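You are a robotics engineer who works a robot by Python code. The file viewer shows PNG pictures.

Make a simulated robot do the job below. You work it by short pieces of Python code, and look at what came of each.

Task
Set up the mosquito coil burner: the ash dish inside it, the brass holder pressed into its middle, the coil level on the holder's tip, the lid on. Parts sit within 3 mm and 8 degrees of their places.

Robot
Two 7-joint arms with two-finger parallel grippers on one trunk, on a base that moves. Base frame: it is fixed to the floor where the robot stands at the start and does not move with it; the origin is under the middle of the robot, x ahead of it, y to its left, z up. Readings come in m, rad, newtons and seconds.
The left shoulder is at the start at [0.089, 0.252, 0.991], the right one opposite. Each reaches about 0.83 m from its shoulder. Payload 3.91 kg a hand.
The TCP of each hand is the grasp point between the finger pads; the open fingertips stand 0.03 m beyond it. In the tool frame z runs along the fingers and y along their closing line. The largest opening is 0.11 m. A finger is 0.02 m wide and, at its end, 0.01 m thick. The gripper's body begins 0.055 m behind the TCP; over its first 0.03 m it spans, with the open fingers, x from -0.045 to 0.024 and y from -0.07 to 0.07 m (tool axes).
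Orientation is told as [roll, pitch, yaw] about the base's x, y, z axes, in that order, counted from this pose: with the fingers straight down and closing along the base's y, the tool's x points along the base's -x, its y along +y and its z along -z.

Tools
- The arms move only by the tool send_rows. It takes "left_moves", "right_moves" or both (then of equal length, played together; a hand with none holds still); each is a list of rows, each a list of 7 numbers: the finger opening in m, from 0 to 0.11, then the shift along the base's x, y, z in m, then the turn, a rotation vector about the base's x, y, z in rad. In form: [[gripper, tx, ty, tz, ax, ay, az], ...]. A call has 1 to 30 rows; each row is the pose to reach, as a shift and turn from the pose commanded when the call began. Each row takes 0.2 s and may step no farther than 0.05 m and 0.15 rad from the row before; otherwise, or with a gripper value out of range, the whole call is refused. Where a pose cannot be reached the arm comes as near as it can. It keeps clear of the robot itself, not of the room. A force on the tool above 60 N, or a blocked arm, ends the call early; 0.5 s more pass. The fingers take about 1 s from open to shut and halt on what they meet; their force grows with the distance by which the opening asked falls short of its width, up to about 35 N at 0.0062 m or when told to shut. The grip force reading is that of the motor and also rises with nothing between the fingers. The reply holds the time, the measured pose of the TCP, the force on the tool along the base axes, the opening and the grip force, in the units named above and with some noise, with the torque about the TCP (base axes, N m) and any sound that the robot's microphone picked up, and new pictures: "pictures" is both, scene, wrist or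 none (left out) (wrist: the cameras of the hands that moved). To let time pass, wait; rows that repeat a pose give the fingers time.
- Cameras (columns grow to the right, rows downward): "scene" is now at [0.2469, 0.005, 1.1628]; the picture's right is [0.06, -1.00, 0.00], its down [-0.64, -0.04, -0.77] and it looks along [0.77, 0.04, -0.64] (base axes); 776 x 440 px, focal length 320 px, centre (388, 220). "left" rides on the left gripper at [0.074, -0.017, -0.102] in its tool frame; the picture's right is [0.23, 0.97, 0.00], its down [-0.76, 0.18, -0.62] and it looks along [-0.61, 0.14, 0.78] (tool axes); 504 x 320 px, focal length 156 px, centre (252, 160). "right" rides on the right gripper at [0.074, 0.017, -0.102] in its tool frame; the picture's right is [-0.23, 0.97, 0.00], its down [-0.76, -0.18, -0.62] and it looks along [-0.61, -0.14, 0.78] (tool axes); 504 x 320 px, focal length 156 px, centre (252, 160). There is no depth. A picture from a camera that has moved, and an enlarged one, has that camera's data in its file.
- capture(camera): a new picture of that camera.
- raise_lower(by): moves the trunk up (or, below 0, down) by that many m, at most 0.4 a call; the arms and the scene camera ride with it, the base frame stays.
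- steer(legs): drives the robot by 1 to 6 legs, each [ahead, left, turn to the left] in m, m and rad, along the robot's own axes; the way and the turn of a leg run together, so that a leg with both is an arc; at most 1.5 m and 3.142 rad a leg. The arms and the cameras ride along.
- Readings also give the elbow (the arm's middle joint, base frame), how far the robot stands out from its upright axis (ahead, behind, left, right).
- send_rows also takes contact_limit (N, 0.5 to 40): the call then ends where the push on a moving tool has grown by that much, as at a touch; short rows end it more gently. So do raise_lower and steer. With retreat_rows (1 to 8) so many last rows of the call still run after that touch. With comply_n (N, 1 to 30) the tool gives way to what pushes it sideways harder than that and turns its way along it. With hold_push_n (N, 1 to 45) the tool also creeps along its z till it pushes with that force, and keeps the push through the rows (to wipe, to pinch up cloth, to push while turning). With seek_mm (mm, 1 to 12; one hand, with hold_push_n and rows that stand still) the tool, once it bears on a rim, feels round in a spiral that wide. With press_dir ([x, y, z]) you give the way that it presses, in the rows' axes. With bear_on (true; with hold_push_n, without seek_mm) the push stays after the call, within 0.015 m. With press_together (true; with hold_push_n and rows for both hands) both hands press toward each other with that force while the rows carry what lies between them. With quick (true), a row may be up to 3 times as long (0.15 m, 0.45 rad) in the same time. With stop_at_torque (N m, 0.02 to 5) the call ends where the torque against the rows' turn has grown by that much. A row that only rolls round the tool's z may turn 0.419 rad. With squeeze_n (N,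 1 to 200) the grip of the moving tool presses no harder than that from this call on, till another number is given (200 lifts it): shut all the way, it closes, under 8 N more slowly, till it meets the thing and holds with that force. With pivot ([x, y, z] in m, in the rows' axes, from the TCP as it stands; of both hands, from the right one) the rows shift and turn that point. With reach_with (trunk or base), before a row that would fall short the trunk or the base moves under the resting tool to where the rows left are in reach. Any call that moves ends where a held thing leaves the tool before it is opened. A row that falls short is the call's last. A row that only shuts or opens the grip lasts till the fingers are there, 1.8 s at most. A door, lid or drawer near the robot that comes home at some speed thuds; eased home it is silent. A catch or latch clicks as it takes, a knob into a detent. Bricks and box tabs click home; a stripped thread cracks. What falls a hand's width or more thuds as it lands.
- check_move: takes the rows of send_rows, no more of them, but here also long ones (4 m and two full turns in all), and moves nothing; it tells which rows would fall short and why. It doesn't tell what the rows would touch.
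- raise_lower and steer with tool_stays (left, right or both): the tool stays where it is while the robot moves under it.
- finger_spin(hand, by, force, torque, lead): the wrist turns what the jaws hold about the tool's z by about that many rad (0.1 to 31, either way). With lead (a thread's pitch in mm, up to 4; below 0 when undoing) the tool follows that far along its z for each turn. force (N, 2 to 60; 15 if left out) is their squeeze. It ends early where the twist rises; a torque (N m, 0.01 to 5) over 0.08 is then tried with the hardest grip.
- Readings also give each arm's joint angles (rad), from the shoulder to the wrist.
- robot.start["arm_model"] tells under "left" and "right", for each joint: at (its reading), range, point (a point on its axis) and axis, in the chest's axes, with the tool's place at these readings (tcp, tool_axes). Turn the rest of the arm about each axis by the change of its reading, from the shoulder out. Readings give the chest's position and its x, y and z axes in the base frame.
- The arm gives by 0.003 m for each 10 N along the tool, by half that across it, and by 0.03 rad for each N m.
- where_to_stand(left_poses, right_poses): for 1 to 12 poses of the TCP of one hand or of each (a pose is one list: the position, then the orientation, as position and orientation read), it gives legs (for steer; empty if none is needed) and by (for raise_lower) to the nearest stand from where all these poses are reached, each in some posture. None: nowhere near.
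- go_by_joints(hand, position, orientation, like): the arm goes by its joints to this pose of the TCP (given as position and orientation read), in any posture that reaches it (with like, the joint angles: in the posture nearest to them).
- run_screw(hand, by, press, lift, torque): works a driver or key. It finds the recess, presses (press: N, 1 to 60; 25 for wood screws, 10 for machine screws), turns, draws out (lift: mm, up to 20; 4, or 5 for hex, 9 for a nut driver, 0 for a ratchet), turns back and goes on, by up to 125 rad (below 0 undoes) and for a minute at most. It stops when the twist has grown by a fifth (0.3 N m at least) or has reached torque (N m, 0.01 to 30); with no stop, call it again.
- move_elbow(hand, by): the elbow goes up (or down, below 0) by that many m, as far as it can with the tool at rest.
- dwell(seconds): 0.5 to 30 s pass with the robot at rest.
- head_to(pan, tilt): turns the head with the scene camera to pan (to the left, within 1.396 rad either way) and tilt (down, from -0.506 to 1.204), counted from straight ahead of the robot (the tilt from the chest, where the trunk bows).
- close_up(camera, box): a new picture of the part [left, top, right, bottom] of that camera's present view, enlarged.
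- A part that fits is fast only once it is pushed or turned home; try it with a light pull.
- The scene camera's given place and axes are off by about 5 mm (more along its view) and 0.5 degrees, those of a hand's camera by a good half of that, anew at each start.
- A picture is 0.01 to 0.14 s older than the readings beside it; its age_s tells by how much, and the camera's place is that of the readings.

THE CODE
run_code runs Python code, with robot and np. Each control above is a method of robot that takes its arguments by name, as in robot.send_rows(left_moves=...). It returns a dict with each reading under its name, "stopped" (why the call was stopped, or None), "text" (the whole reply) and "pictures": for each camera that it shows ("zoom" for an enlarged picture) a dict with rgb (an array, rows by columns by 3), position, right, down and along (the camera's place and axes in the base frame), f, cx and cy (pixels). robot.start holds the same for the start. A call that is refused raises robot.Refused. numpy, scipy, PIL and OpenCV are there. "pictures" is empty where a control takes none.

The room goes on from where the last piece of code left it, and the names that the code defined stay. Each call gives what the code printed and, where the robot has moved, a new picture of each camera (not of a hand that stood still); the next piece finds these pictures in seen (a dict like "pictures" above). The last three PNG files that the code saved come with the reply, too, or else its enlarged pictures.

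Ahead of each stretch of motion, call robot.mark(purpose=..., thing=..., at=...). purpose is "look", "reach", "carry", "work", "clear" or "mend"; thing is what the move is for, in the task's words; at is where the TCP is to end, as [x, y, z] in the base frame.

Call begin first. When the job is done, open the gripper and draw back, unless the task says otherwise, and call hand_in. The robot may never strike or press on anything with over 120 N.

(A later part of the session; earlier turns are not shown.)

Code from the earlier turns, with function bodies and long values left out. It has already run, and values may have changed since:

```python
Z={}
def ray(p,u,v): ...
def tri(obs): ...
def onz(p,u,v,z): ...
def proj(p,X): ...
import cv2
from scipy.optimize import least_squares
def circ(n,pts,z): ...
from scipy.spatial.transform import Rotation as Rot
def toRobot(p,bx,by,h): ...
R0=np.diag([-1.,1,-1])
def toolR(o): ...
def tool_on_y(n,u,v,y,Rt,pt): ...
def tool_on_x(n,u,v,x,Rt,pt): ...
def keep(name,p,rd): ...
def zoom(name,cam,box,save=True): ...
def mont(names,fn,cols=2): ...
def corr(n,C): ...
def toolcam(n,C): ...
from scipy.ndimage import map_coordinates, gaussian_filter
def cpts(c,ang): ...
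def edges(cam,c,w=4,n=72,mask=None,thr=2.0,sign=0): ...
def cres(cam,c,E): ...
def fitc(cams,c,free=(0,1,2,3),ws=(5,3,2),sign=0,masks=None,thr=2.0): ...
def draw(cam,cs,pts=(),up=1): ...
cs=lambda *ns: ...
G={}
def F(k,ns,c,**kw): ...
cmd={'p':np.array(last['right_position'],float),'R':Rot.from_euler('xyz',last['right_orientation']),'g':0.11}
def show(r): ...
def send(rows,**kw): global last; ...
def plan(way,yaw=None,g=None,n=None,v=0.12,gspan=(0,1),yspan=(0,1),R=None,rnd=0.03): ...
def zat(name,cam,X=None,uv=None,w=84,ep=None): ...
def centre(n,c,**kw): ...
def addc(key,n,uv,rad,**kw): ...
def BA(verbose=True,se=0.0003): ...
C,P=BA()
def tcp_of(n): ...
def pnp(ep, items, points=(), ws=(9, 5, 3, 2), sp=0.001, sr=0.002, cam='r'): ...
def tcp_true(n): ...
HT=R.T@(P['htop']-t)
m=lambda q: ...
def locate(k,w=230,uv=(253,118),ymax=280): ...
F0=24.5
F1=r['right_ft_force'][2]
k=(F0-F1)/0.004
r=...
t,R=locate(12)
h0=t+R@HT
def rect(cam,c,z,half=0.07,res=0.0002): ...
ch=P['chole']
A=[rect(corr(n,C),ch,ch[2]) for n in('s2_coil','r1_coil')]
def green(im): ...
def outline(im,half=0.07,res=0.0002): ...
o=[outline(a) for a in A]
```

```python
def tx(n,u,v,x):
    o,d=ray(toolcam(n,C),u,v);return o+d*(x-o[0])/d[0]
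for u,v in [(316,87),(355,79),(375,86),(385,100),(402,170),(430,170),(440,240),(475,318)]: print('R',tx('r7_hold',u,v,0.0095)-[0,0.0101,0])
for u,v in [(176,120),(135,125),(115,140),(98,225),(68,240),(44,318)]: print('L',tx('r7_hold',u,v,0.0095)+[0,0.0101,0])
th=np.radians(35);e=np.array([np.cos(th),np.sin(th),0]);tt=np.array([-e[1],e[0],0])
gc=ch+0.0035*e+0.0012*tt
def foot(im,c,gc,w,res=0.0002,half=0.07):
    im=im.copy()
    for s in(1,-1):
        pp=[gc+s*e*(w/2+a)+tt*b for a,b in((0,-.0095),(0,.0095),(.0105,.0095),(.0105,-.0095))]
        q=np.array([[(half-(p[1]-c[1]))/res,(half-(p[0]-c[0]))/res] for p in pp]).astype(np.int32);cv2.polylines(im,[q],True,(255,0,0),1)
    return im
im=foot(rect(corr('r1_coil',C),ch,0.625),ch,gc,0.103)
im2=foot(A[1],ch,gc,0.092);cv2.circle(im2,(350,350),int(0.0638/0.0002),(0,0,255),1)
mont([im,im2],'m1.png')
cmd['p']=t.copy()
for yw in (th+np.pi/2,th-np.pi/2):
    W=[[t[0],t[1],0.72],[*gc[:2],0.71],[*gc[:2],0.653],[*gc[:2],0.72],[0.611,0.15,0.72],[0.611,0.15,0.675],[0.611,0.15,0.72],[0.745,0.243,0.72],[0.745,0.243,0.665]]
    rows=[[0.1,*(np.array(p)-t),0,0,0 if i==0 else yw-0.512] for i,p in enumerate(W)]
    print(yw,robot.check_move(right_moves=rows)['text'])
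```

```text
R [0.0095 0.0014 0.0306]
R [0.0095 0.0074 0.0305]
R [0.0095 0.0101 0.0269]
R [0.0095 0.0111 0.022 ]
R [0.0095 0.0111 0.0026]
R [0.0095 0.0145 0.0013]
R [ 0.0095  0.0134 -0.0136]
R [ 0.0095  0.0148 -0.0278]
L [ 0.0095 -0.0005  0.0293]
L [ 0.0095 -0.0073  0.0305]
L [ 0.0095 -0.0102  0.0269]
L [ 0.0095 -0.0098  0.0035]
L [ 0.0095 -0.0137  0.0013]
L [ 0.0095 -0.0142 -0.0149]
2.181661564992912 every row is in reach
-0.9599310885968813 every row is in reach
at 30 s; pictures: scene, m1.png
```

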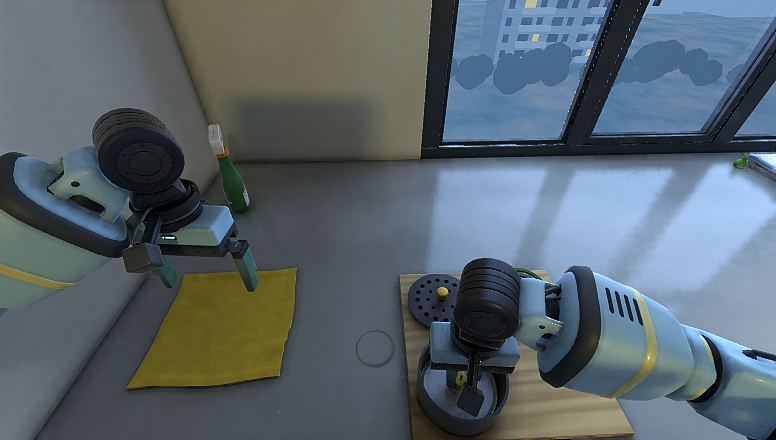

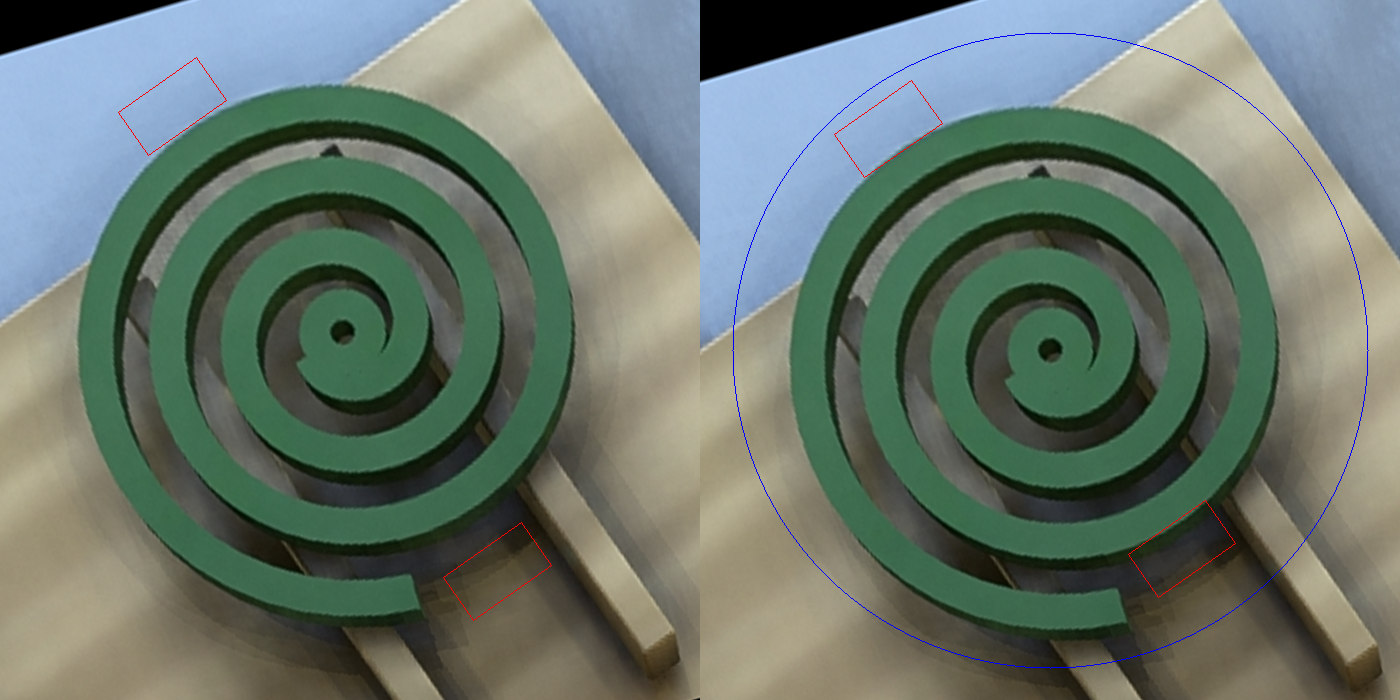

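```python
YC=th-np.pi/2
cmd['p']=t+[0,0,0.0003];cmd['R']=Rot.from_euler('xyz',[0.002,0.002,0.5115])
robot.mark(purpose='clear',thing='brass holder',at=[t[0],t[1],0.72])
r=send([[0.036,0,0,0,0,0,0]])
robot.mark(purpose='reach',thing='coil',at=[gc[0],gc[1],0.6535])
rows=plan([[t[0],t[1],0.722],[gc[0],gc[1],0.722],[gc[0],gc[1],0.675]],yaw=YC,g=0.104,n=19,gspan=(0.33,0.8),yspan=(0.1,0.92),rnd=0.03)
print(np.round(rows,3))
r=send(rows)
```

```text
t 30.2 pos [0.6066, 0.1481, 0.6662] ori [0.001, -0.003, 0.512] F [-1.3, 1.2, -0.2] T [0.0, -0.02, -0.01] w 0.0365 gf 0.1 stopped None
    right_mean force: [0.83, 0.06, 0.44]
    right_joint angles: [1.669, 0.487, -1.337, 1.85, 1.108, -1.662, 1.286]
    right joints allow a turn about the tool's z of: [1.92, -4.363]
    chest position: [0.2142, 0.0341, 1.0027]
    stops so far: 1
[[ 0.036  0.     0.     0.003 -0.    -0.    -0.   ]
 [ 0.036  0.     0.     0.011 -0.    -0.    -0.   ]
 [ 0.036  0.     0.     0.023 -0.    -0.    -0.021]
 [ 0.036  0.002 -0.     0.039 -0.    -0.    -0.073]
 [ 0.036  0.014 -0.002  0.053 -0.    -0.    -0.152]
 [ 0.036  0.036 -0.005  0.055 -0.    -0.    -0.252]
 [ 0.042  0.06  -0.008  0.055 -0.001 -0.    -0.37 ]
 [ 0.049  0.085 -0.011  0.055 -0.001 -0.001 -0.5  ]
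 [ 0.057  0.112 -0.014  0.055 -0.001 -0.001 -0.638]
 [ 0.064  0.139 -0.018  0.055 -0.001 -0.001 -0.78 ]
 [ 0.072  0.165 -0.021  0.055 -0.002 -0.001 -0.92 ]
 [ 0.08   0.191 -0.024  0.055 -0.002 -0.001 -1.053]
 [ 0.087  0.215 -0.028  0.055 -0.002 -0.001 -1.176]
 [ 0.095  0.237 -0.03   0.055 -0.002 -0.001 -1.284]
 [ 0.102  0.253 -0.032  0.047 -0.002 -0.002 -1.371]
 [ 0.104  0.257 -0.033  0.031 -0.003 -0.002 -1.434]
 [ 0.104  0.257 -0.033  0.019 -0.003 -0.002 -1.467]
 [ 0.104  0.257 -0.033  0.011 -0.003 -0.002 -1.471]
 [ 0.104  0.257 -0.033  0.008 -0.003 -0.002 -1.471]]
t 34.7 pos [0.8654, 0.1141, 0.6709] ori [-0.001, -0.003, -0.962] F [0.2, -0.4, 0.2] T [-0.01, -0.01, -0.03] w 0.1033 gf 0.0 stopped None
    right_joint angles: [1.794, 0.379, -1.098, 0.887, 1.082, -1.564, 1.894]
    right joints allow a turn about the tool's z of: [1.222, -4.887]
    chest position: [0.2136, 0.0348, 1.0036]
    stops so far: 1
at 35 s; pictures: scene, right
```

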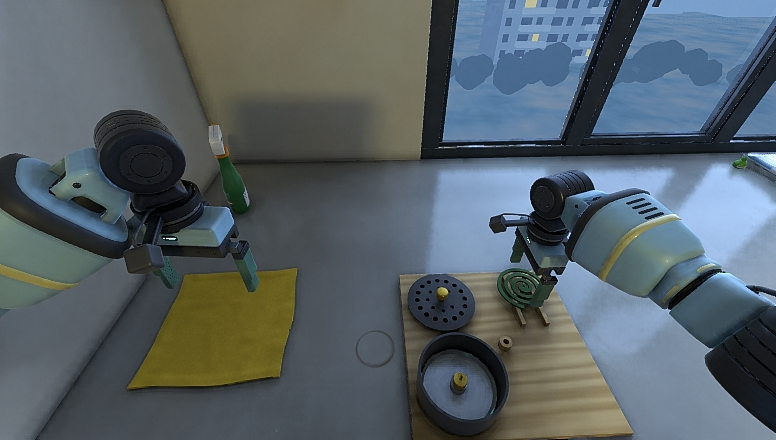

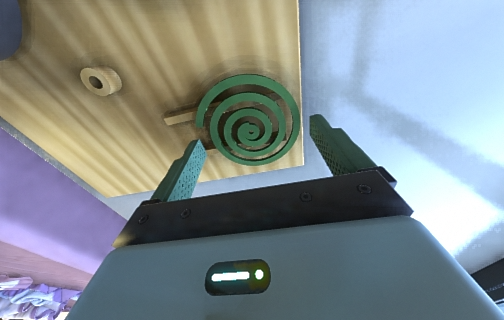

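```python
zat('r13_hole','right',uv=(251,131),ep=13);zat('r13_coil','right',uv=(248,128),w=190,ep=13);zat('r13_bfr','right',P['bfr'],ep=13);zat('r13_stand','right',uv=(98,80),ep=13)
zat('s13_pin','scene',[0.6083,0.1475,0.65],w=129,ep=13);zat('s13_coil','scene',ch,w=129,ep=13)
print(tcp_true('r13_hole')[0])
mont([draw(corr('r13_hole',C),[[*ch,0.0025]]),draw(corr('r13_coil',C),[],[P['cend']]),draw(corr('r13_bfr',C),[],[P['bfr']]),draw(corr('r13_stand',C),[[*P['htop'][:2],0.6285,0.011]])],'m1.png')
mont([draw(corr('s13_pin',C),[[0.6083,0.1475,0.6471,0.0105],G['pot']],[[0.6083,0.1475,0.659]]),'s13_coil'],'m2.png',1)
```

```text
[0.8648 0.1129 0.6724]
at 35 s; pictures: m1.png, m2.png
```

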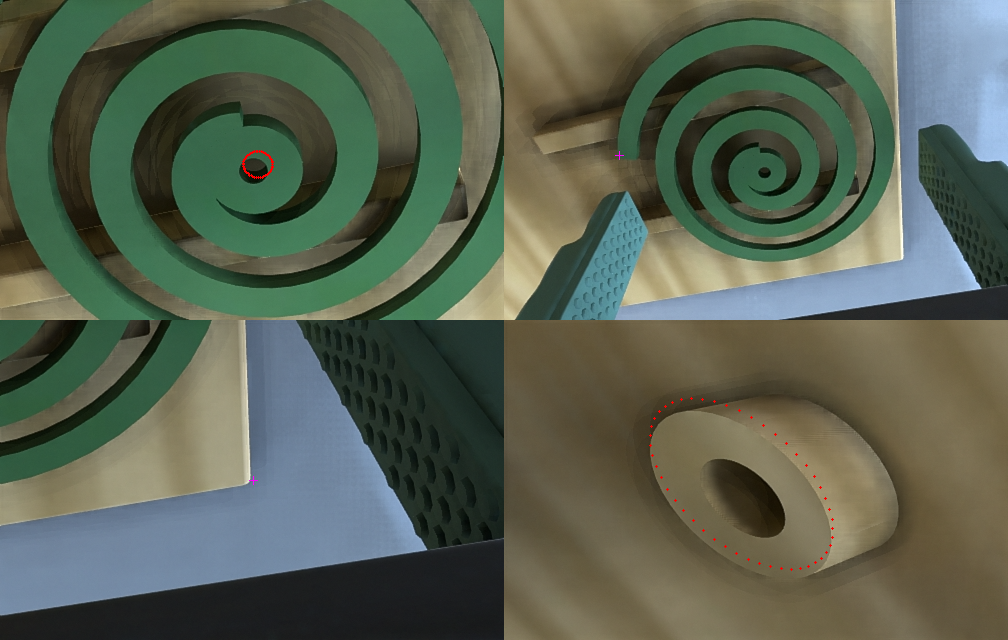

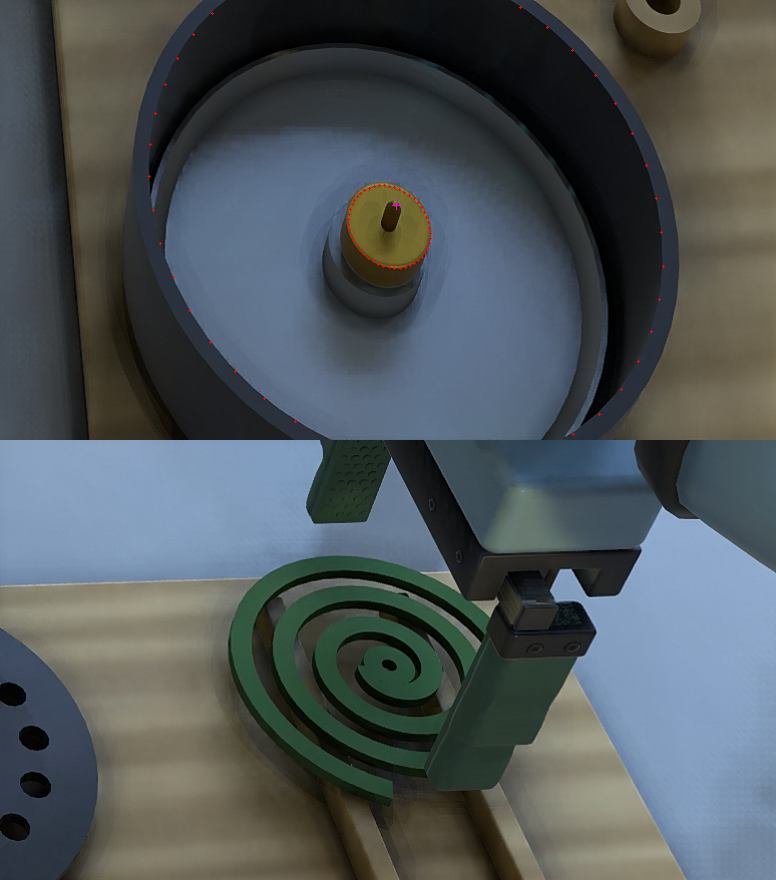

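```python
def cedges(cam,X,X2,w,mask=None,thr=2.0,green_only=False):
    q=proj(cam,X);t_=proj(cam,X2)-q;t_/=np.linalg.norm(t_,axis=1)[:,None];nr=np.stack([t_[:,1],-t_[:,0]],1)
    im=gaussian_filter(cam['rgb'].astype(float),(0.7,0.7,0));H,W=im.shape[:2];out=[];s=np.arange(-w-1,w+1.01,0.25)
    for k,(qq,nn,tt_) in enumerate(zip(q,nr,t_)):
        if not(w+3<qq[0]<W-w-3 and w+3<qq[1]<H-w-3) or (mask is not None and not mask(qq)):continue
        pr=0
        for j in(-1.5,0,1.5):
            xy=qq+s[:,None]*nn+j*tt_-0.5
            pr=pr+np.stack([map_coordinates(im[...,c_],[xy[:,1],xy[:,0]],order=1) for c_ in range(3)],1)/3
        g=np.abs((pr[8:,1]-pr[:-8,1])-0.5*(pr[8:,0]-pr[:-8,0]))/2;i=np.argmax(g)
        if g[i]<thr or i in(0,len(g)-1):continue
        out.append((k,*(qq+s[4+i]*nn),*nn))
    return np.array(out).reshape(-1,5)
TH=np.radians(np.arange(-700,190,4.));TH=np.r_[TH,TH];SIDE=np.r_[np.zeros(len(TH)//2),np.ones(len(TH)//2)]
def spiral(pose,shape,dth=0):
    a=TH+dth;rr=shape[0]+shape[1]*a/(2*np.pi)-SIDE*shape[2]
    return Rot.from_rotvec(pose[3:]).apply(np.stack([rr*np.cos(a),rr*np.sin(a),0*a],1))+pose[:3]
def cpoint(pose,p): return Rot.from_rotvec(pose[3:]).apply(p)+pose[:3]
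def fitspiral(cams,pose,shape,freep=(0,1,2,3,4),frees=(),ws=(5,3,2),pts=(),masks=None):
    pose=np.array(pose,float);shape=np.array(shape,float);freep=list(freep);frees=list(frees)
    for w in ws:
        Es=[cedges(c,spiral(pose,shape),spiral(pose,shape,1e-3),max(2,w*min(1,c['f']/936)),mask=masks[i] if masks else None) for i,c in enumerate(cams)]
        def f(x):
            p=pose.copy();s=shape.copy();p[freep]=x[:len(freep)];s[frees]=x[len(freep):];X=spiral(p,s)
            return np.concatenate([np.sum((proj(c,X[E[:,0].astype(int)])-E[:,1:3])*E[:,3:5],1) for c,E in zip(cams,Es)]+[(proj(c,cpoint(p,L))-[u,v])*3 for c,L,u,v in pts])
        s=least_squares(f,np.r_[pose[freep],shape[frees]],loss='cauchy',f_scale=0.4,x_scale=0.001);pose[freep]=s.x[:len(freep)];shape[frees]=s.x[len(freep):]
    return pose,shape,([len(E) for E in Es],float(np.median(np.abs(s.fun))))
def drawsp(cam,pose,shape,up=1):
    im=np.ascontiguousarray(cv2.resize(cam['rgb'],None,fx=up,fy=up,interpolation=cv2.INTER_CUBIC))
    for q in proj(cam,spiral(pose,shape)[::2]): cv2.circle(im,(int(q[0]*up),int(q[1]*up)),1,(255,0,0),-1)
    for q in proj(cam,cpoint(pose,cpts([0,0,0,.0024],np.linspace(0,6.28,12)))): cv2.circle(im,(int(q[0]*up),int(q[1]*up)),1,(255,255,0),-1)
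    return im
cc=cs('s2_coil','r1_coil','coil')
CP,SH,i=fitspiral(cc,[*ch,0,0,0],[0.048,0.014,0.007],freep=(0,1,2),frees=(0,1,2));print(CP,SH,i,ch)
cam=corr('r13_hole',C);hq=onz(cam,253.5,171,CP[2]);print(hq)
p13,_,i=fitspiral(cs('r13_hole','r13_coil'),[*hq,0,0,0],SH,freep=(0,1,2,3,4));print(p13,i)
t,R=tcp_true('r13_hole');print('tcp',t,Rot.from_matrix(R@R0).as_euler('xyz'),'hole rel tcp',p13[:3]-t)
mont([drawsp(corr('r13_hole',C),p13,SH),drawsp(corr('r13_coil',C),p13,SH),drawsp(corr('r1_coil',C),CP,SH)],'m1.png')
```

```text
[0.8636 0.1117 0.6297 0.     0.     0.    ] [0.0486 0.0142 0.0071] ([416, 429, 416], 0.24241489844936778) [0.8635 0.1117 0.63  ]
[0.8633 0.1101 0.6297]
[ 0.8632  0.1102  0.63   -0.001   0.0037  0.    ] ([273, 424], 0.2401744113711517)
tcp [0.8648 0.1129 0.6724] [-0.0014 -0.0018 -0.9613] hole rel tcp [-0.0016 -0.0027 -0.0424]
at 35 s; pictures: m1.png
```

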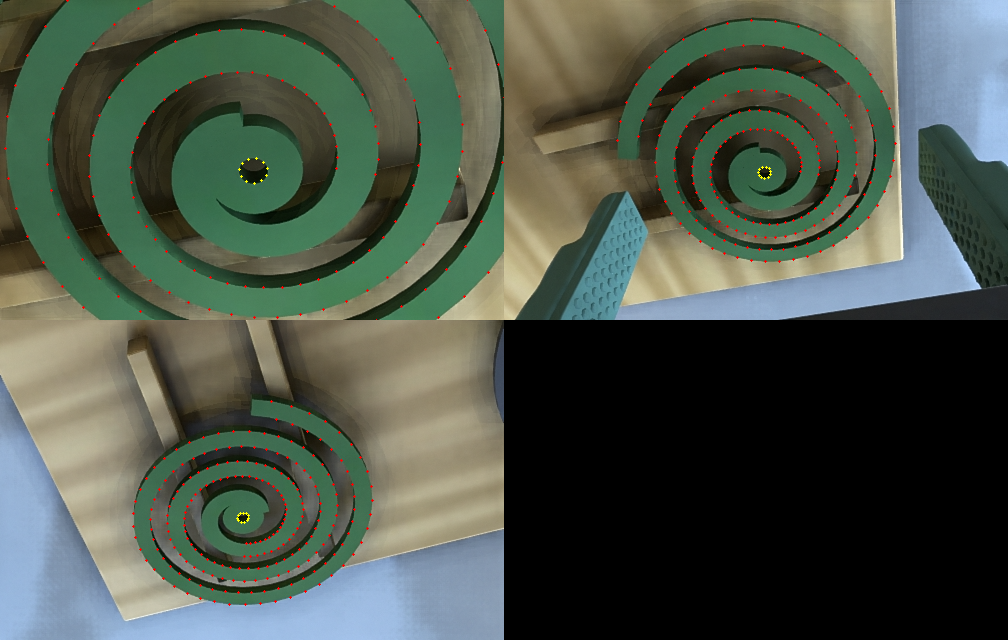

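```python
cmd['p']=t.copy()
want=p13[:3]+0.00355*e+0.0008*tt+[0,0,0.0233]
r=send(plan([want],g=0.1,n=3))
r=send([[0.0,0,0,0,0,0,0]],squeeze_n=6)
zat('r14_hole','right',uv=(251,138),ep=14);zat('r14_coil','right',uv=(250,132),w=190,ep=14)
t,R=tcp_true('r14_hole')
mont(['r14_hole','r14_coil'],'m1.png')
```

```text
t 35.9 pos [0.8659, 0.1148, 0.6537] ori [-0.001, -0.003, -0.962] F [-0.7, 0.2, -0.1] T [-0.02, 0.0, -0.01] w 0.1007 gf 0.1 stopped None
    right_joint angles: [1.777, 0.354, -1.1, 0.831, 1.068, -1.525, 1.868]
    right joints allow a turn about the tool's z of: [1.222, -4.887]
    chest position: [0.2136, 0.0348, 1.0036]
    stops so far: 1
t 37.5 pos [0.8659, 0.1149, 0.6538] ori [-0.001, -0.003, -0.962] F [-0.2, 0.2, 0.2] T [-0.03, 0.02, -0.01] w 0.0926 gf 6.9 stopped None
    right_mean force: [0.23, -0.11, 0.04]
    right_joint angles: [1.777, 0.354, -1.1, 0.831, 1.068, -1.525, 1.868]
    right joints allow a turn about the tool's z of: [1.222, -4.887]
    chest position: [0.2136, 0.0348, 1.0036]
    stops so far: 1
at 38 s; pictures: scene, right, m1.png
```

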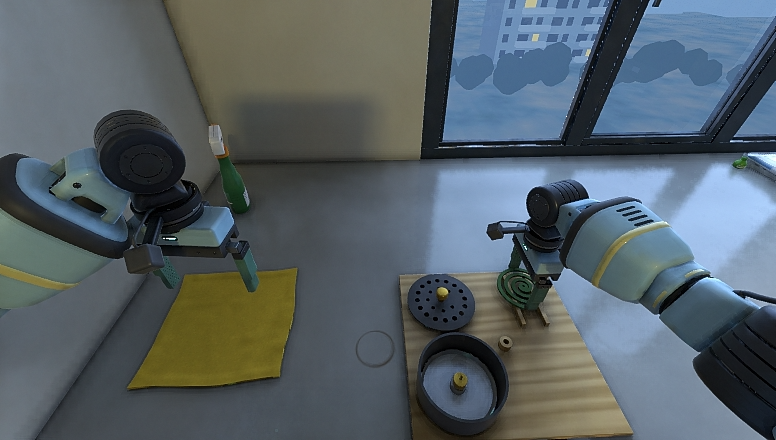

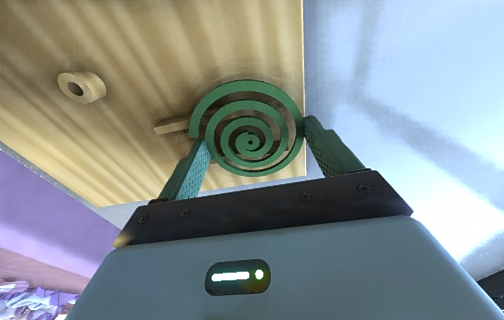

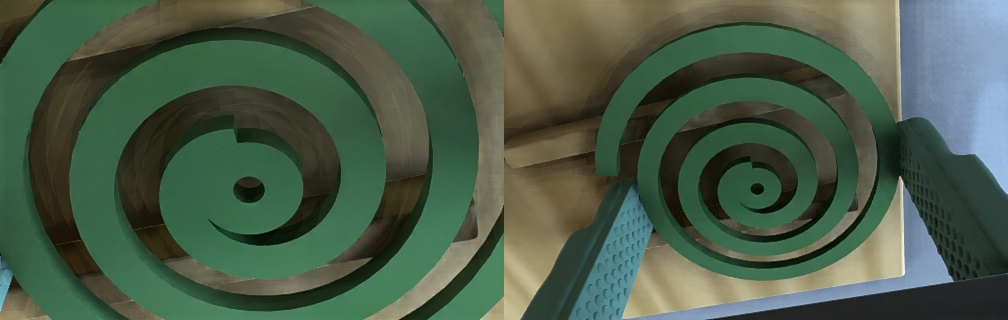

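```python
hq=onz(corr('r14_hole',C),249,190,t[2]-0.0233)
p14,_,i=fitspiral(cs('r14_hole','r14_coil'),[*hq,0,0,0],SH,freep=(0,1,2,3,4),ws=(8,5,3,2));print(p14,i)
HC=R.T@(p14[:3]-t);print('tcp',t,'hole in tool',HC,'normal in tool',R.T@Rot.from_rotvec(p14[3:]).apply([0,0,1]))
mont([drawsp(corr('r14_hole',C),p14,SH),drawsp(corr('r14_coil',C),p14,SH)],'m1.png')
tg=np.array([0.6083,0.1475,0])-(R@HC);print(tg)
cmd['p']=t.copy()
rows=plan([[t[0],t[1],0.716],[tg[0],tg[1],0.716],[tg[0],tg[1],0.7045]],v=0.09,rnd=0.028)
print(len(rows),robot.check_move(right_moves=rows)['text'])
```

```text
[ 0.8649  0.1108  0.6298 -0.0018  0.0026  0.    ] ([225, 419], 0.24668733066262938)
tcp [0.8668 0.1142 0.6535] hole in tool [-0.0016 -0.0035  0.0238] normal in tool [-0.003   0.0022 -1.    ]
[0.6102 0.1509 0.0238]
18 every row is in reach
at 38 s; pictures: scene, m1.png
```

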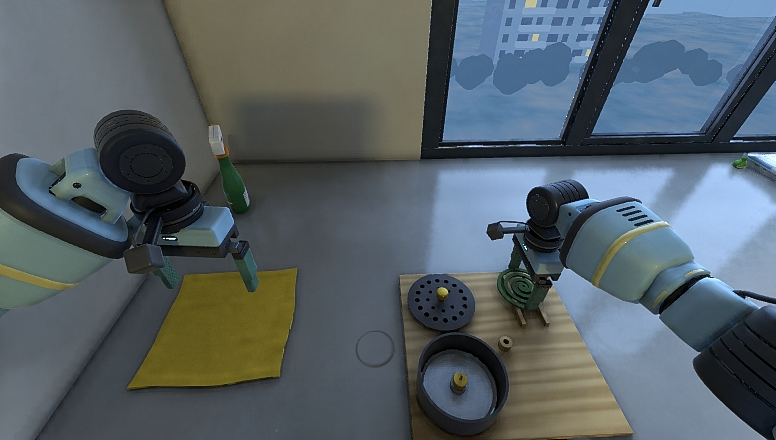

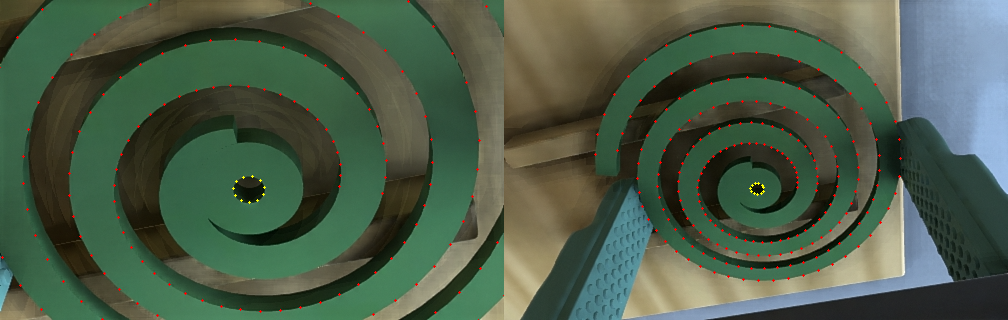

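```python
robot.mark(purpose='carry',thing='coil',at=[tg[0],tg[1],0.676])
r=send(rows)
zat('r15_hole','right',uv=(251,132),ep=15);zat('r15_coil','right',uv=(250,120),w=220,ep=15);zat('s15_pot','scene',[0.6083,0.1475,0.66],w=190,ep=15)
print(tcp_true('r15_hole')[0])
mont([draw(corr('r15_hole',C),[[0.6083,0.1475,0.6471,0.0105]],[[0.6083,0.1475,0.659]]),draw(corr('r15_coil',C),[G['pot'],G['pot_o']])],'m1.png')
mont(['s15_pot'],'m2.png',1)
```

```text
t 41.4 pos [0.61, 0.1518, 0.7039] ori [-0.001, -0.003, -0.962] F [-0.1, -0.7, -0.6] T [0.01, 0.0, 0.01] w 0.0926 gf 6.7 stopped None
    right_joint angles: [1.599, 0.431, -1.14, 1.868, 1.079, -1.852, 2.721]
    right joints allow a turn about the tool's z of: [0.349, -5.76]
    chest position: [0.2148, 0.0337, 1.0031]
    stops so far: 1
[0.6103 0.1511 0.703 ]
at 41 s; pictures: scene, right, m1.png, m2.png
```

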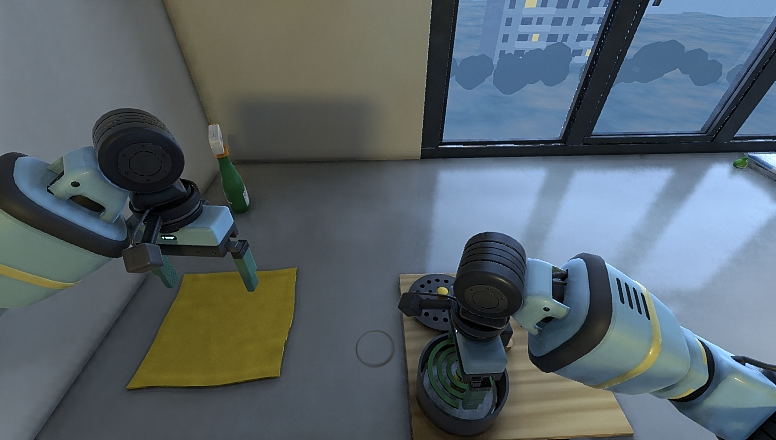

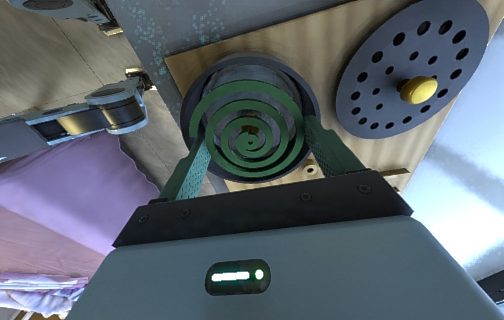

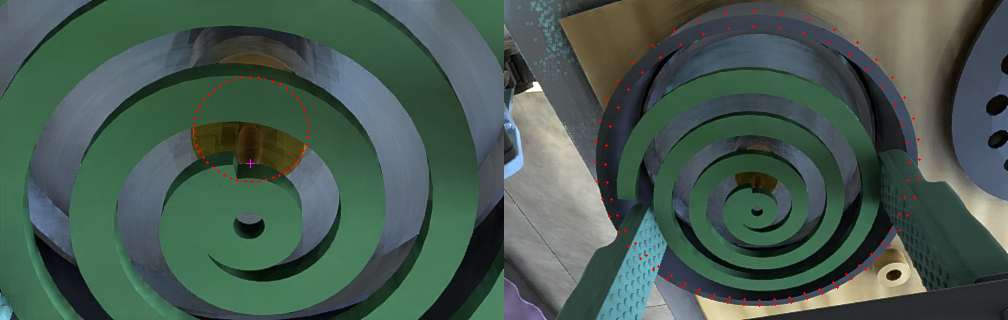

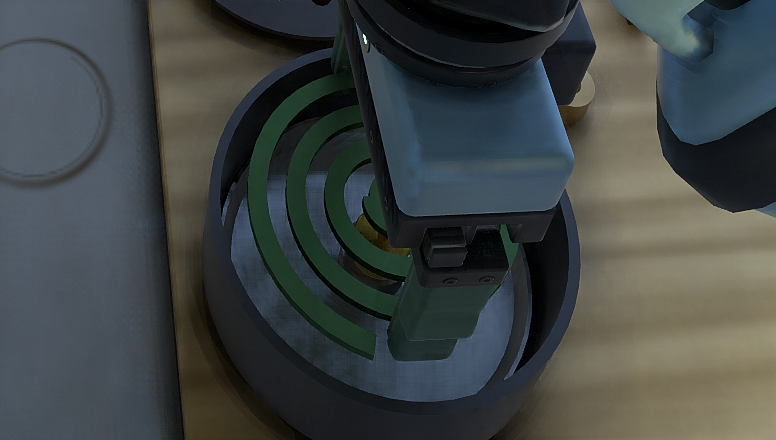

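```python
def locate2(k,first=False):
    if not first: zat(f'r{k}_hole','right',uv=(251,132),ep=k);zat(f'r{k}_coil','right',uv=(250,122),w=230,ep=k)
    n=f'r{k}_coil';cam=corr(n,C)
    def notgreen(q,r=4):
        u,v=int(q[0]),int(q[1]);pp=cam['rgb'][max(v-r,0):v+r+1,max(u-r,0):u+r+1].astype(float)
        return not np.any((pp[...,1]>1.3*pp[...,0]+4)&(pp[...,1]>1.0*pp[...,2]))
    pnp(k,[(n,G['pot_o'],0,lambda q:notgreen(q) and not(abs(q[0]-255)<70 and q[1]<100)),(n,G['pot'],1,notgreen)],ws=(12,6,3,2))
    t,R=tcp_true(f'r{k}_hole');h=t+R@HC
    p,_,i=fitspiral(cs(f'r{k}_hole',n),[*h,0,0,0],SH,freep=(0,1,2,3,4),ws=(5,3,2))
    print('tcp',t,Rot.from_matrix(R@R0).as_euler('xyz'),'pred hole',h,'fit',p,i,'in tool',R.T@(p[:3]-t))
    c1=dict(corr(f'r{k}_hole',C));c1['rgb']=drawsp(c1,p,SH);c2=dict(corr(n,C));c2['rgb']=drawsp(c2,p,SH)
    mont([draw(c1,[[0.6083,0.1475,0.6471,0.0105],[0.6083,0.1475,0.6471,0.002]],[[0.6083,0.1475,0.659]],up=2),draw(c2,[G['pot'],G['pot_o']],up=2)],'m1.png',1)
    return t,R,p
t,R,p15=locate2(15,True)
zat('r15_lid','right',uv=(412,72),w=230,ep=15);zat('r15_knob','right',uv=(416,90),ep=15);mont(['r15_lid','r15_knob'],'m2.png')
```

```text
pose corr [-0.0002  0.001   0.0006  0.0007 -0.0004  0.    ] [('r15_coil', 105, 0.21), ('r15_coil', 88, 0.24)] []
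tcp [0.6102 0.1521 0.7036] [-0.003  -0.0029 -0.9617] pred hole [0.6082 0.1487 0.6798] fit [ 0.6082  0.1487  0.6799 -0.0055  0.005   0.    ] ([195, 413], 0.24840086506480116) in tool [-0.0016 -0.0035  0.0237]
at 41 s; pictures: m1.png, m2.png
```

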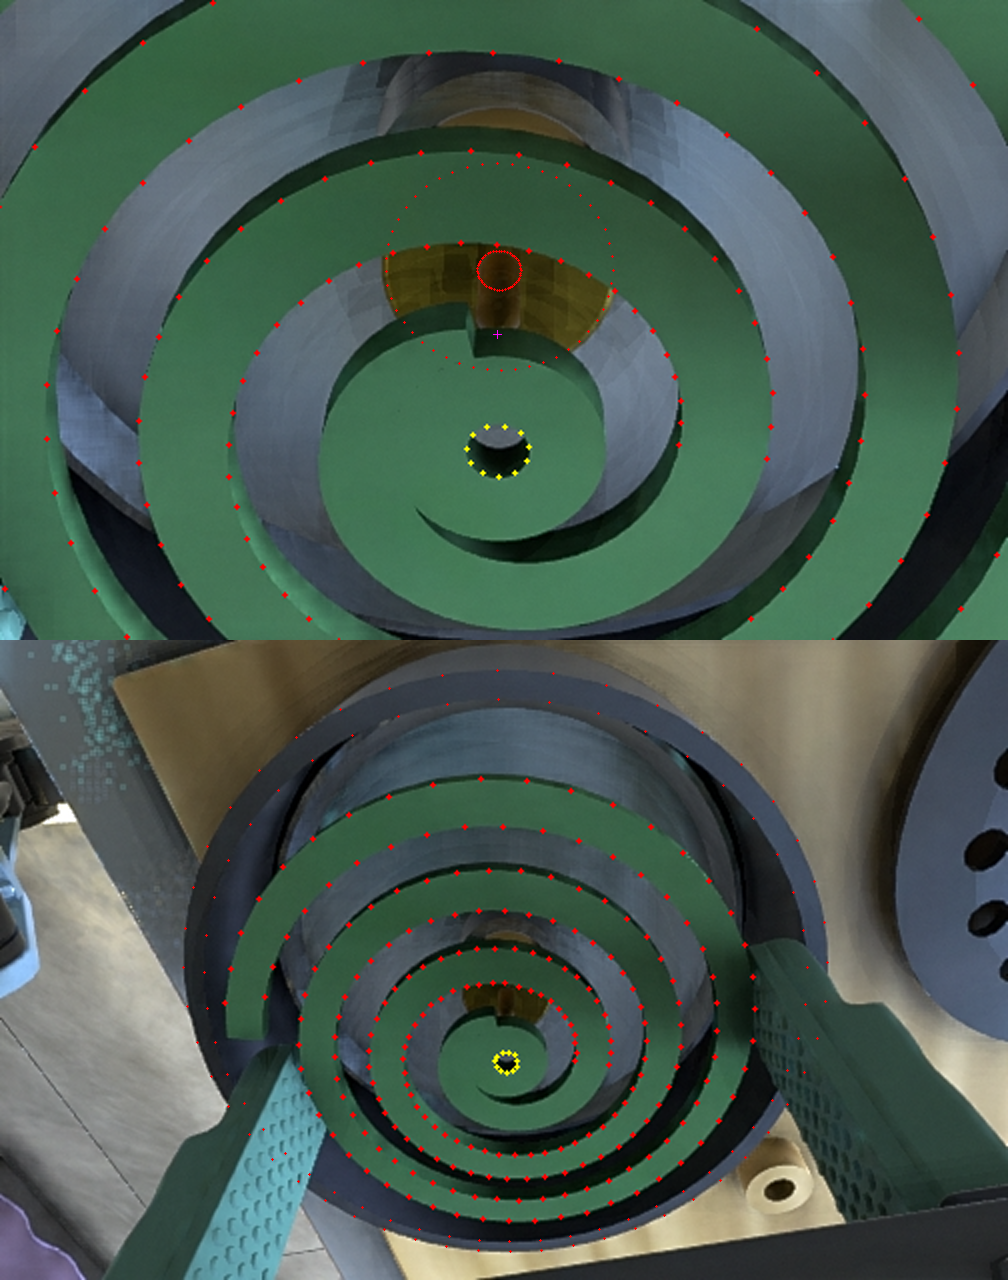

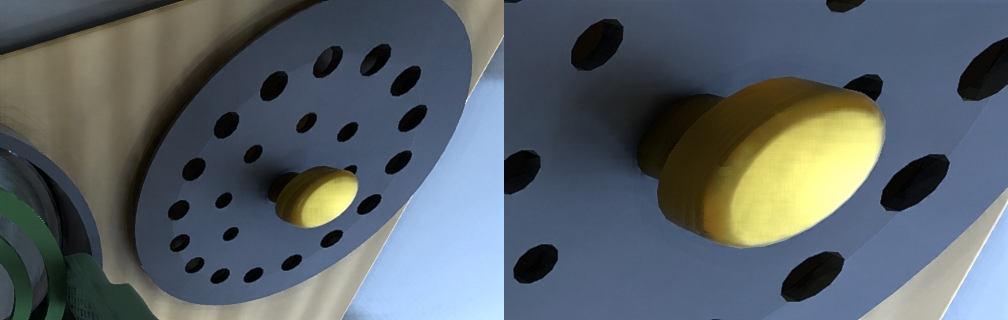

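```python
cmd['p']=t.copy()
d=np.array([0.6083-p15[0],0.1475-p15[1],-0.0135])
r=send([[0,*(d*[0.8,0.8,0.25]),0,0,0],[0,*(d*[1,1,0.7]),0,0,0],[0,*d,0,0,0]])
t,R,p16=locate2(16)
```

```text
t 42.4 pos [0.6094, 0.1503, 0.6906] ori [-0.003, -0.003, -0.962] F [0.3, -0.9, 0.1] T [0.0, 0.03, 0.0] w 0.0926 gf 7.5 stopped None
    right_joint angles: [1.578, 0.438, -1.15, 1.859, 1.054, -1.829, 2.707]
    right joints allow a turn about the tool's z of: [0.349, -5.76]
    chest position: [0.2149, 0.0337, 1.0031]
    stops so far: 1
pose corr [-0.0009  0.0013 -0.0003  0.0004 -0.0002 -0.0001] [('r16_coil', 91, 0.02), ('r16_coil', 84, 0.25)] []
tcp [0.6105 0.1501 0.6901] [-0.003  -0.0018 -0.9634] pred hole [0.6086 0.1467 0.6664] fit [ 0.6085  0.1467  0.6664 -0.005   0.0038  0.    ] ([202, 414], 0.2458934622049731) in tool [-0.0016 -0.0035  0.0237]
at 42 s; pictures: scene, right, m1.png
```

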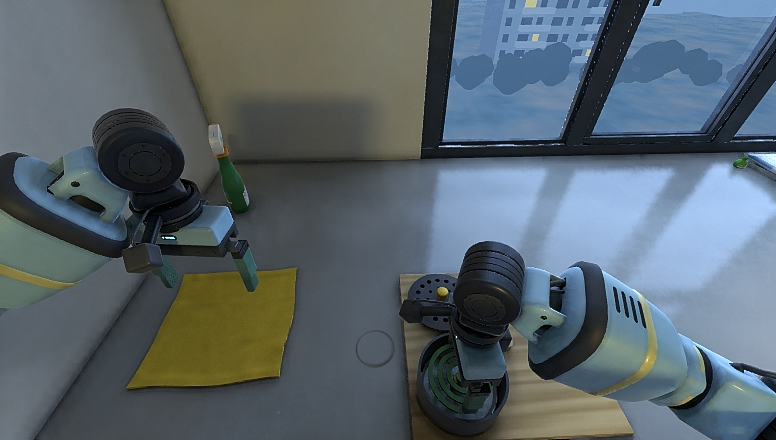

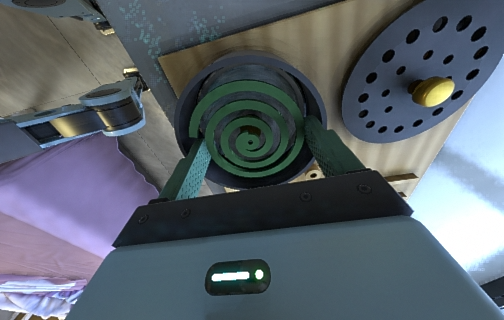

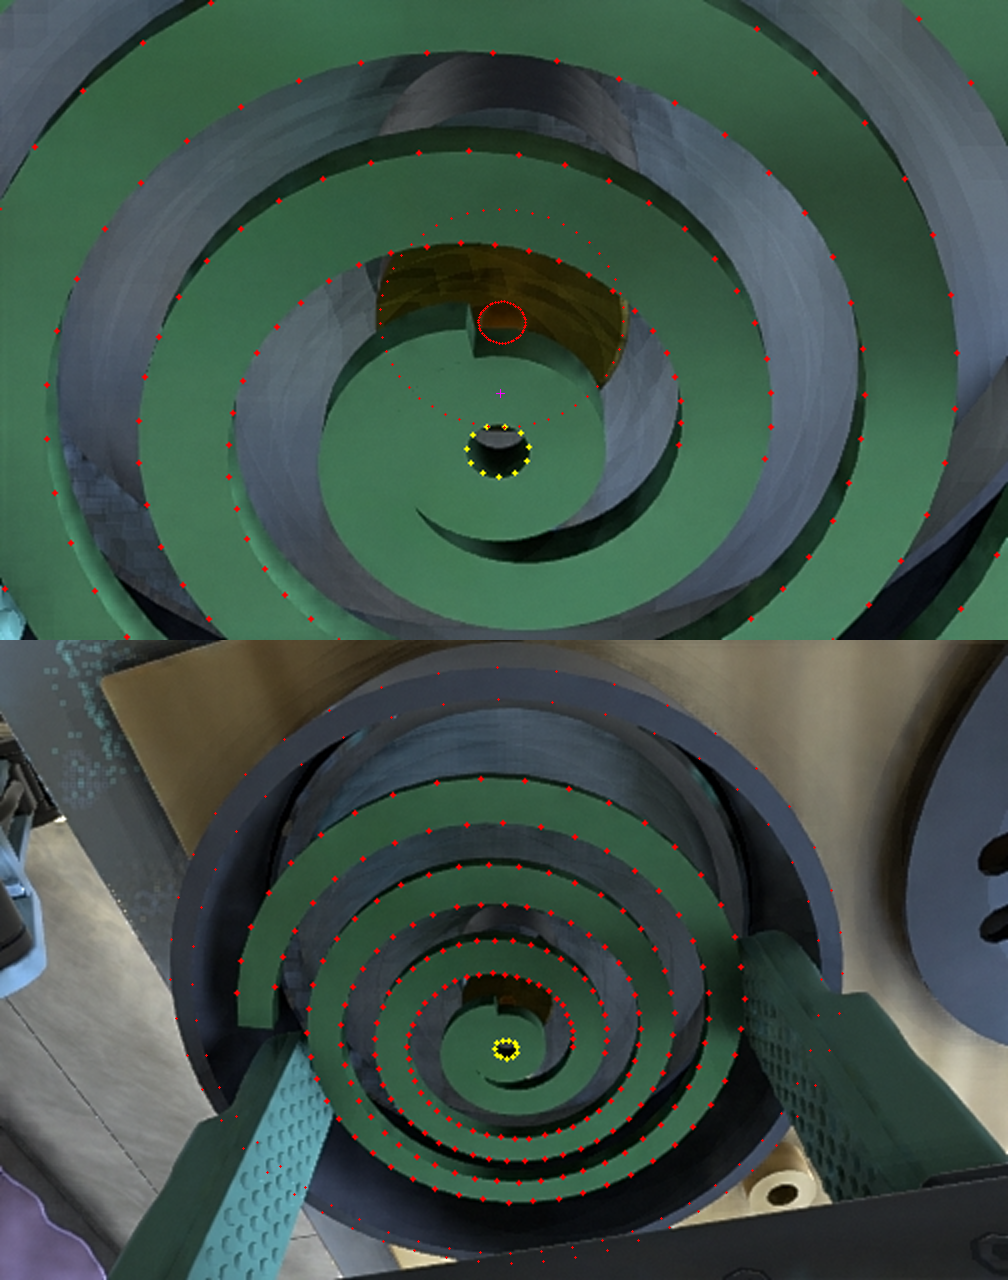

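```python
cmd['p']=t.copy()
zs=[0.001,0.0022,0.0034,0.0046,0.006,0.008,0.010,0.0116,0.0129,0.0139]
r=send([[0,-0.0001,0.0006,-z,0,0,0] for z in zs],contact_limit=2.5)
t,R,p17=locate2(17)
```

```text
t 44.7 pos [0.6091, 0.1511, 0.6777] ori [-0.001, -0.003, -0.962] F [-0.5, -0.9, 0.4] T [-0.04, 0.01, 0.01] w 0.0926 gf 7.4 stopped None
    right_joint angles: [1.557, 0.435, -1.162, 1.843, 1.03, -1.805, 2.695]
    right joints allow a turn about the tool's z of: [0.349, -5.76]
    chest position: [0.2149, 0.0337, 1.0031]
    stops so far: 1
pose corr [-0.0003  0.0019 -0.0002  0.0001  0.0006  0.    ] [('r17_coil', 66, 0.24), ('r17_coil', 45, 0.24)] []
tcp [0.6099 0.151  0.6768] [-0.0016 -0.002  -0.961 ] pred hole [0.608  0.1476 0.6531] fit [ 0.608   0.1476  0.6531 -0.003   0.0017  0.    ] ([192, 431], 0.24707854706754126) in tool [-0.0016 -0.0035  0.0238]
at 45 s; pictures: scene, right, m1.png
```

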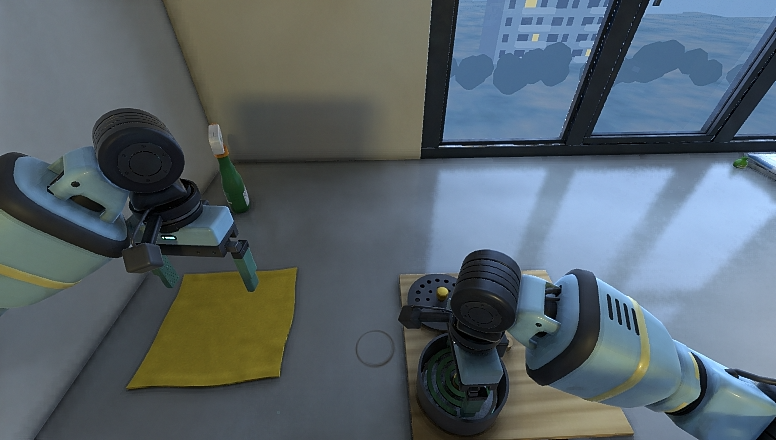

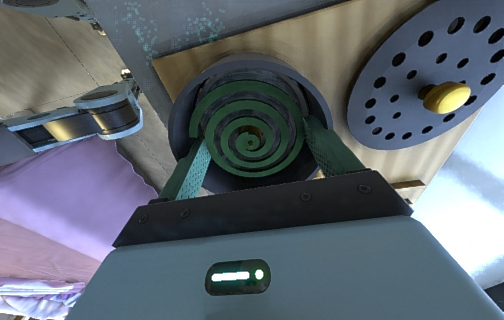

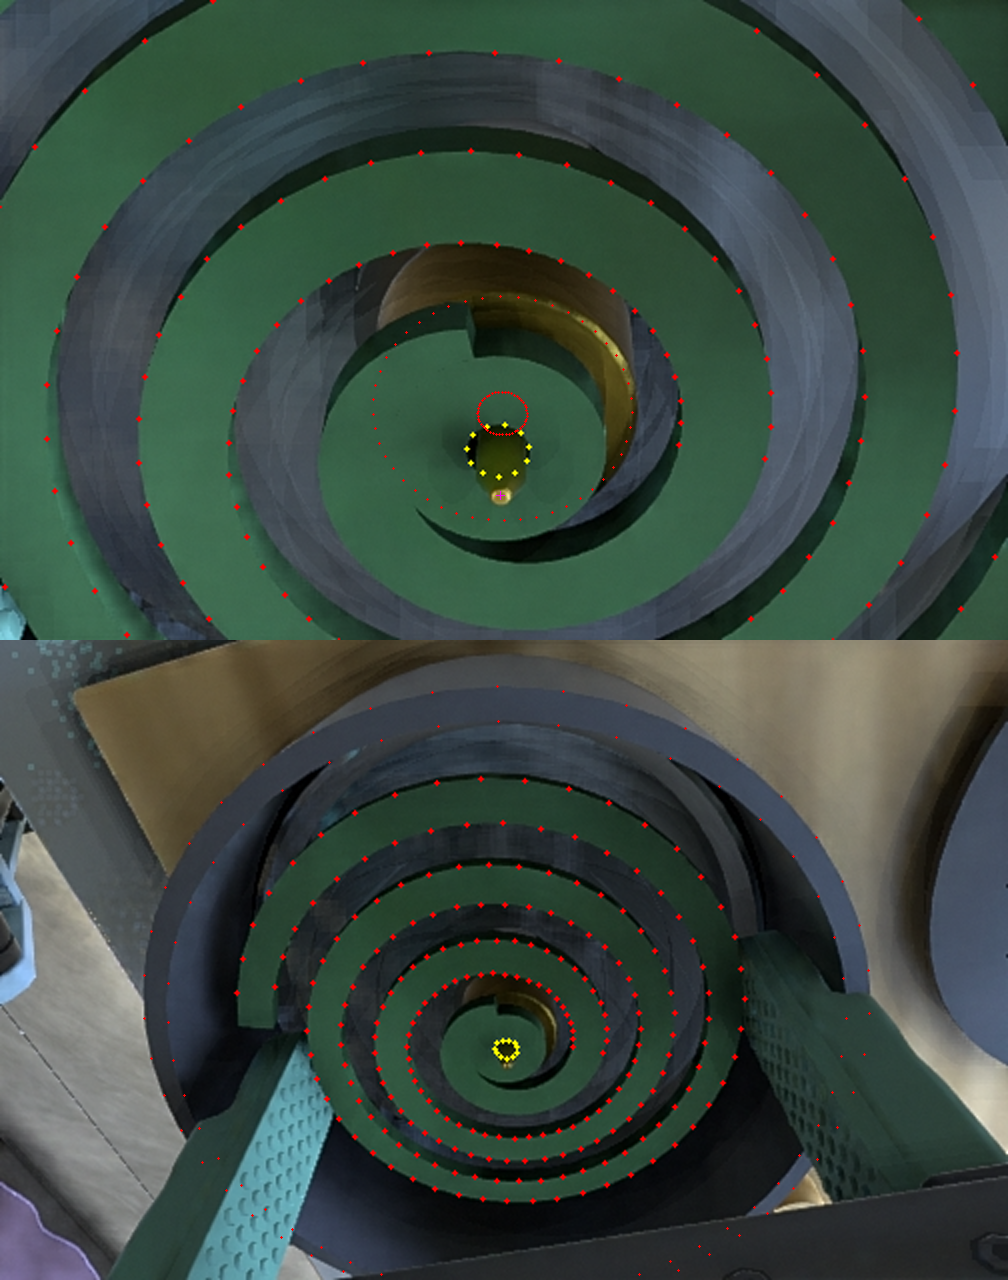

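```python
cmd['p']=t.copy()
r=send([[0,0,0,-0.0007,0,0,0],[0,0,0,-0.0014,0,0,0]],contact_limit=2)
t,R,p18=locate2(18)
zat('r18_knob','right',uv=(446,98),ep=18);zat('r18_lid','right',uv=(420,75),w=240,ep=18)
ld,i=fitc(cs('lid','s1_lid','r15_lid','r6_lid'),[0.7465,0.2437,0.622,0.068],ws=(6,4,2));print(ld,i)
kn=[*ld[:2],0.652,0.013]
mont([draw(corr('r18_knob',C),[kn]),draw(corr('r15_knob',C),[kn]),draw(corr('r15_lid',C),[ld]),draw(corr('r_lid',C),[ld,kn])],'m2.png')
mont([draw(corr('lid',C),[ld,kn]),draw(corr('s1_lid',C),[ld,kn])],'m3.png',1)
```

```text
t 45.3 pos [0.6092, 0.1509, 0.6761] ori [-0.001, -0.003, -0.962] F [1.0, 0.0, 0.1] T [-0.01, 0.05, 0.01] w 0.0926 gf 7.6 stopped None
    right_joint angles: [1.555, 0.435, -1.164, 1.841, 1.026, -1.803, 2.695]
    right joints allow a turn about the tool's z of: [0.349, -5.76]
    chest position: [0.2149, 0.0337, 1.0031]
    stops so far: 1
pose corr [-0.0016  0.0015 -0.0014  0.     -0.0127 -0.0001] [('r18_coil', 46, 0.18), ('r18_coil', 18, 0.44)] []
tcp [0.6093 0.1501 0.6753] [ 0.008  -0.0106 -0.9606] pred hole [0.6077 0.1467 0.6515] fit [ 0.6077  0.1467  0.6515 -0.0044 -0.0107  0.    ] ([193, 435], 0.246476739992503) in tool [-0.0016 -0.0035  0.0238]
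[0.7457 0.2434 0.6225 0.0678] [(64, 0.13), (72, 0.17), (50, 0.62), (34, 0.4)]
at 45 s; pictures: scene, m1.png, m2.png, m3.png
```

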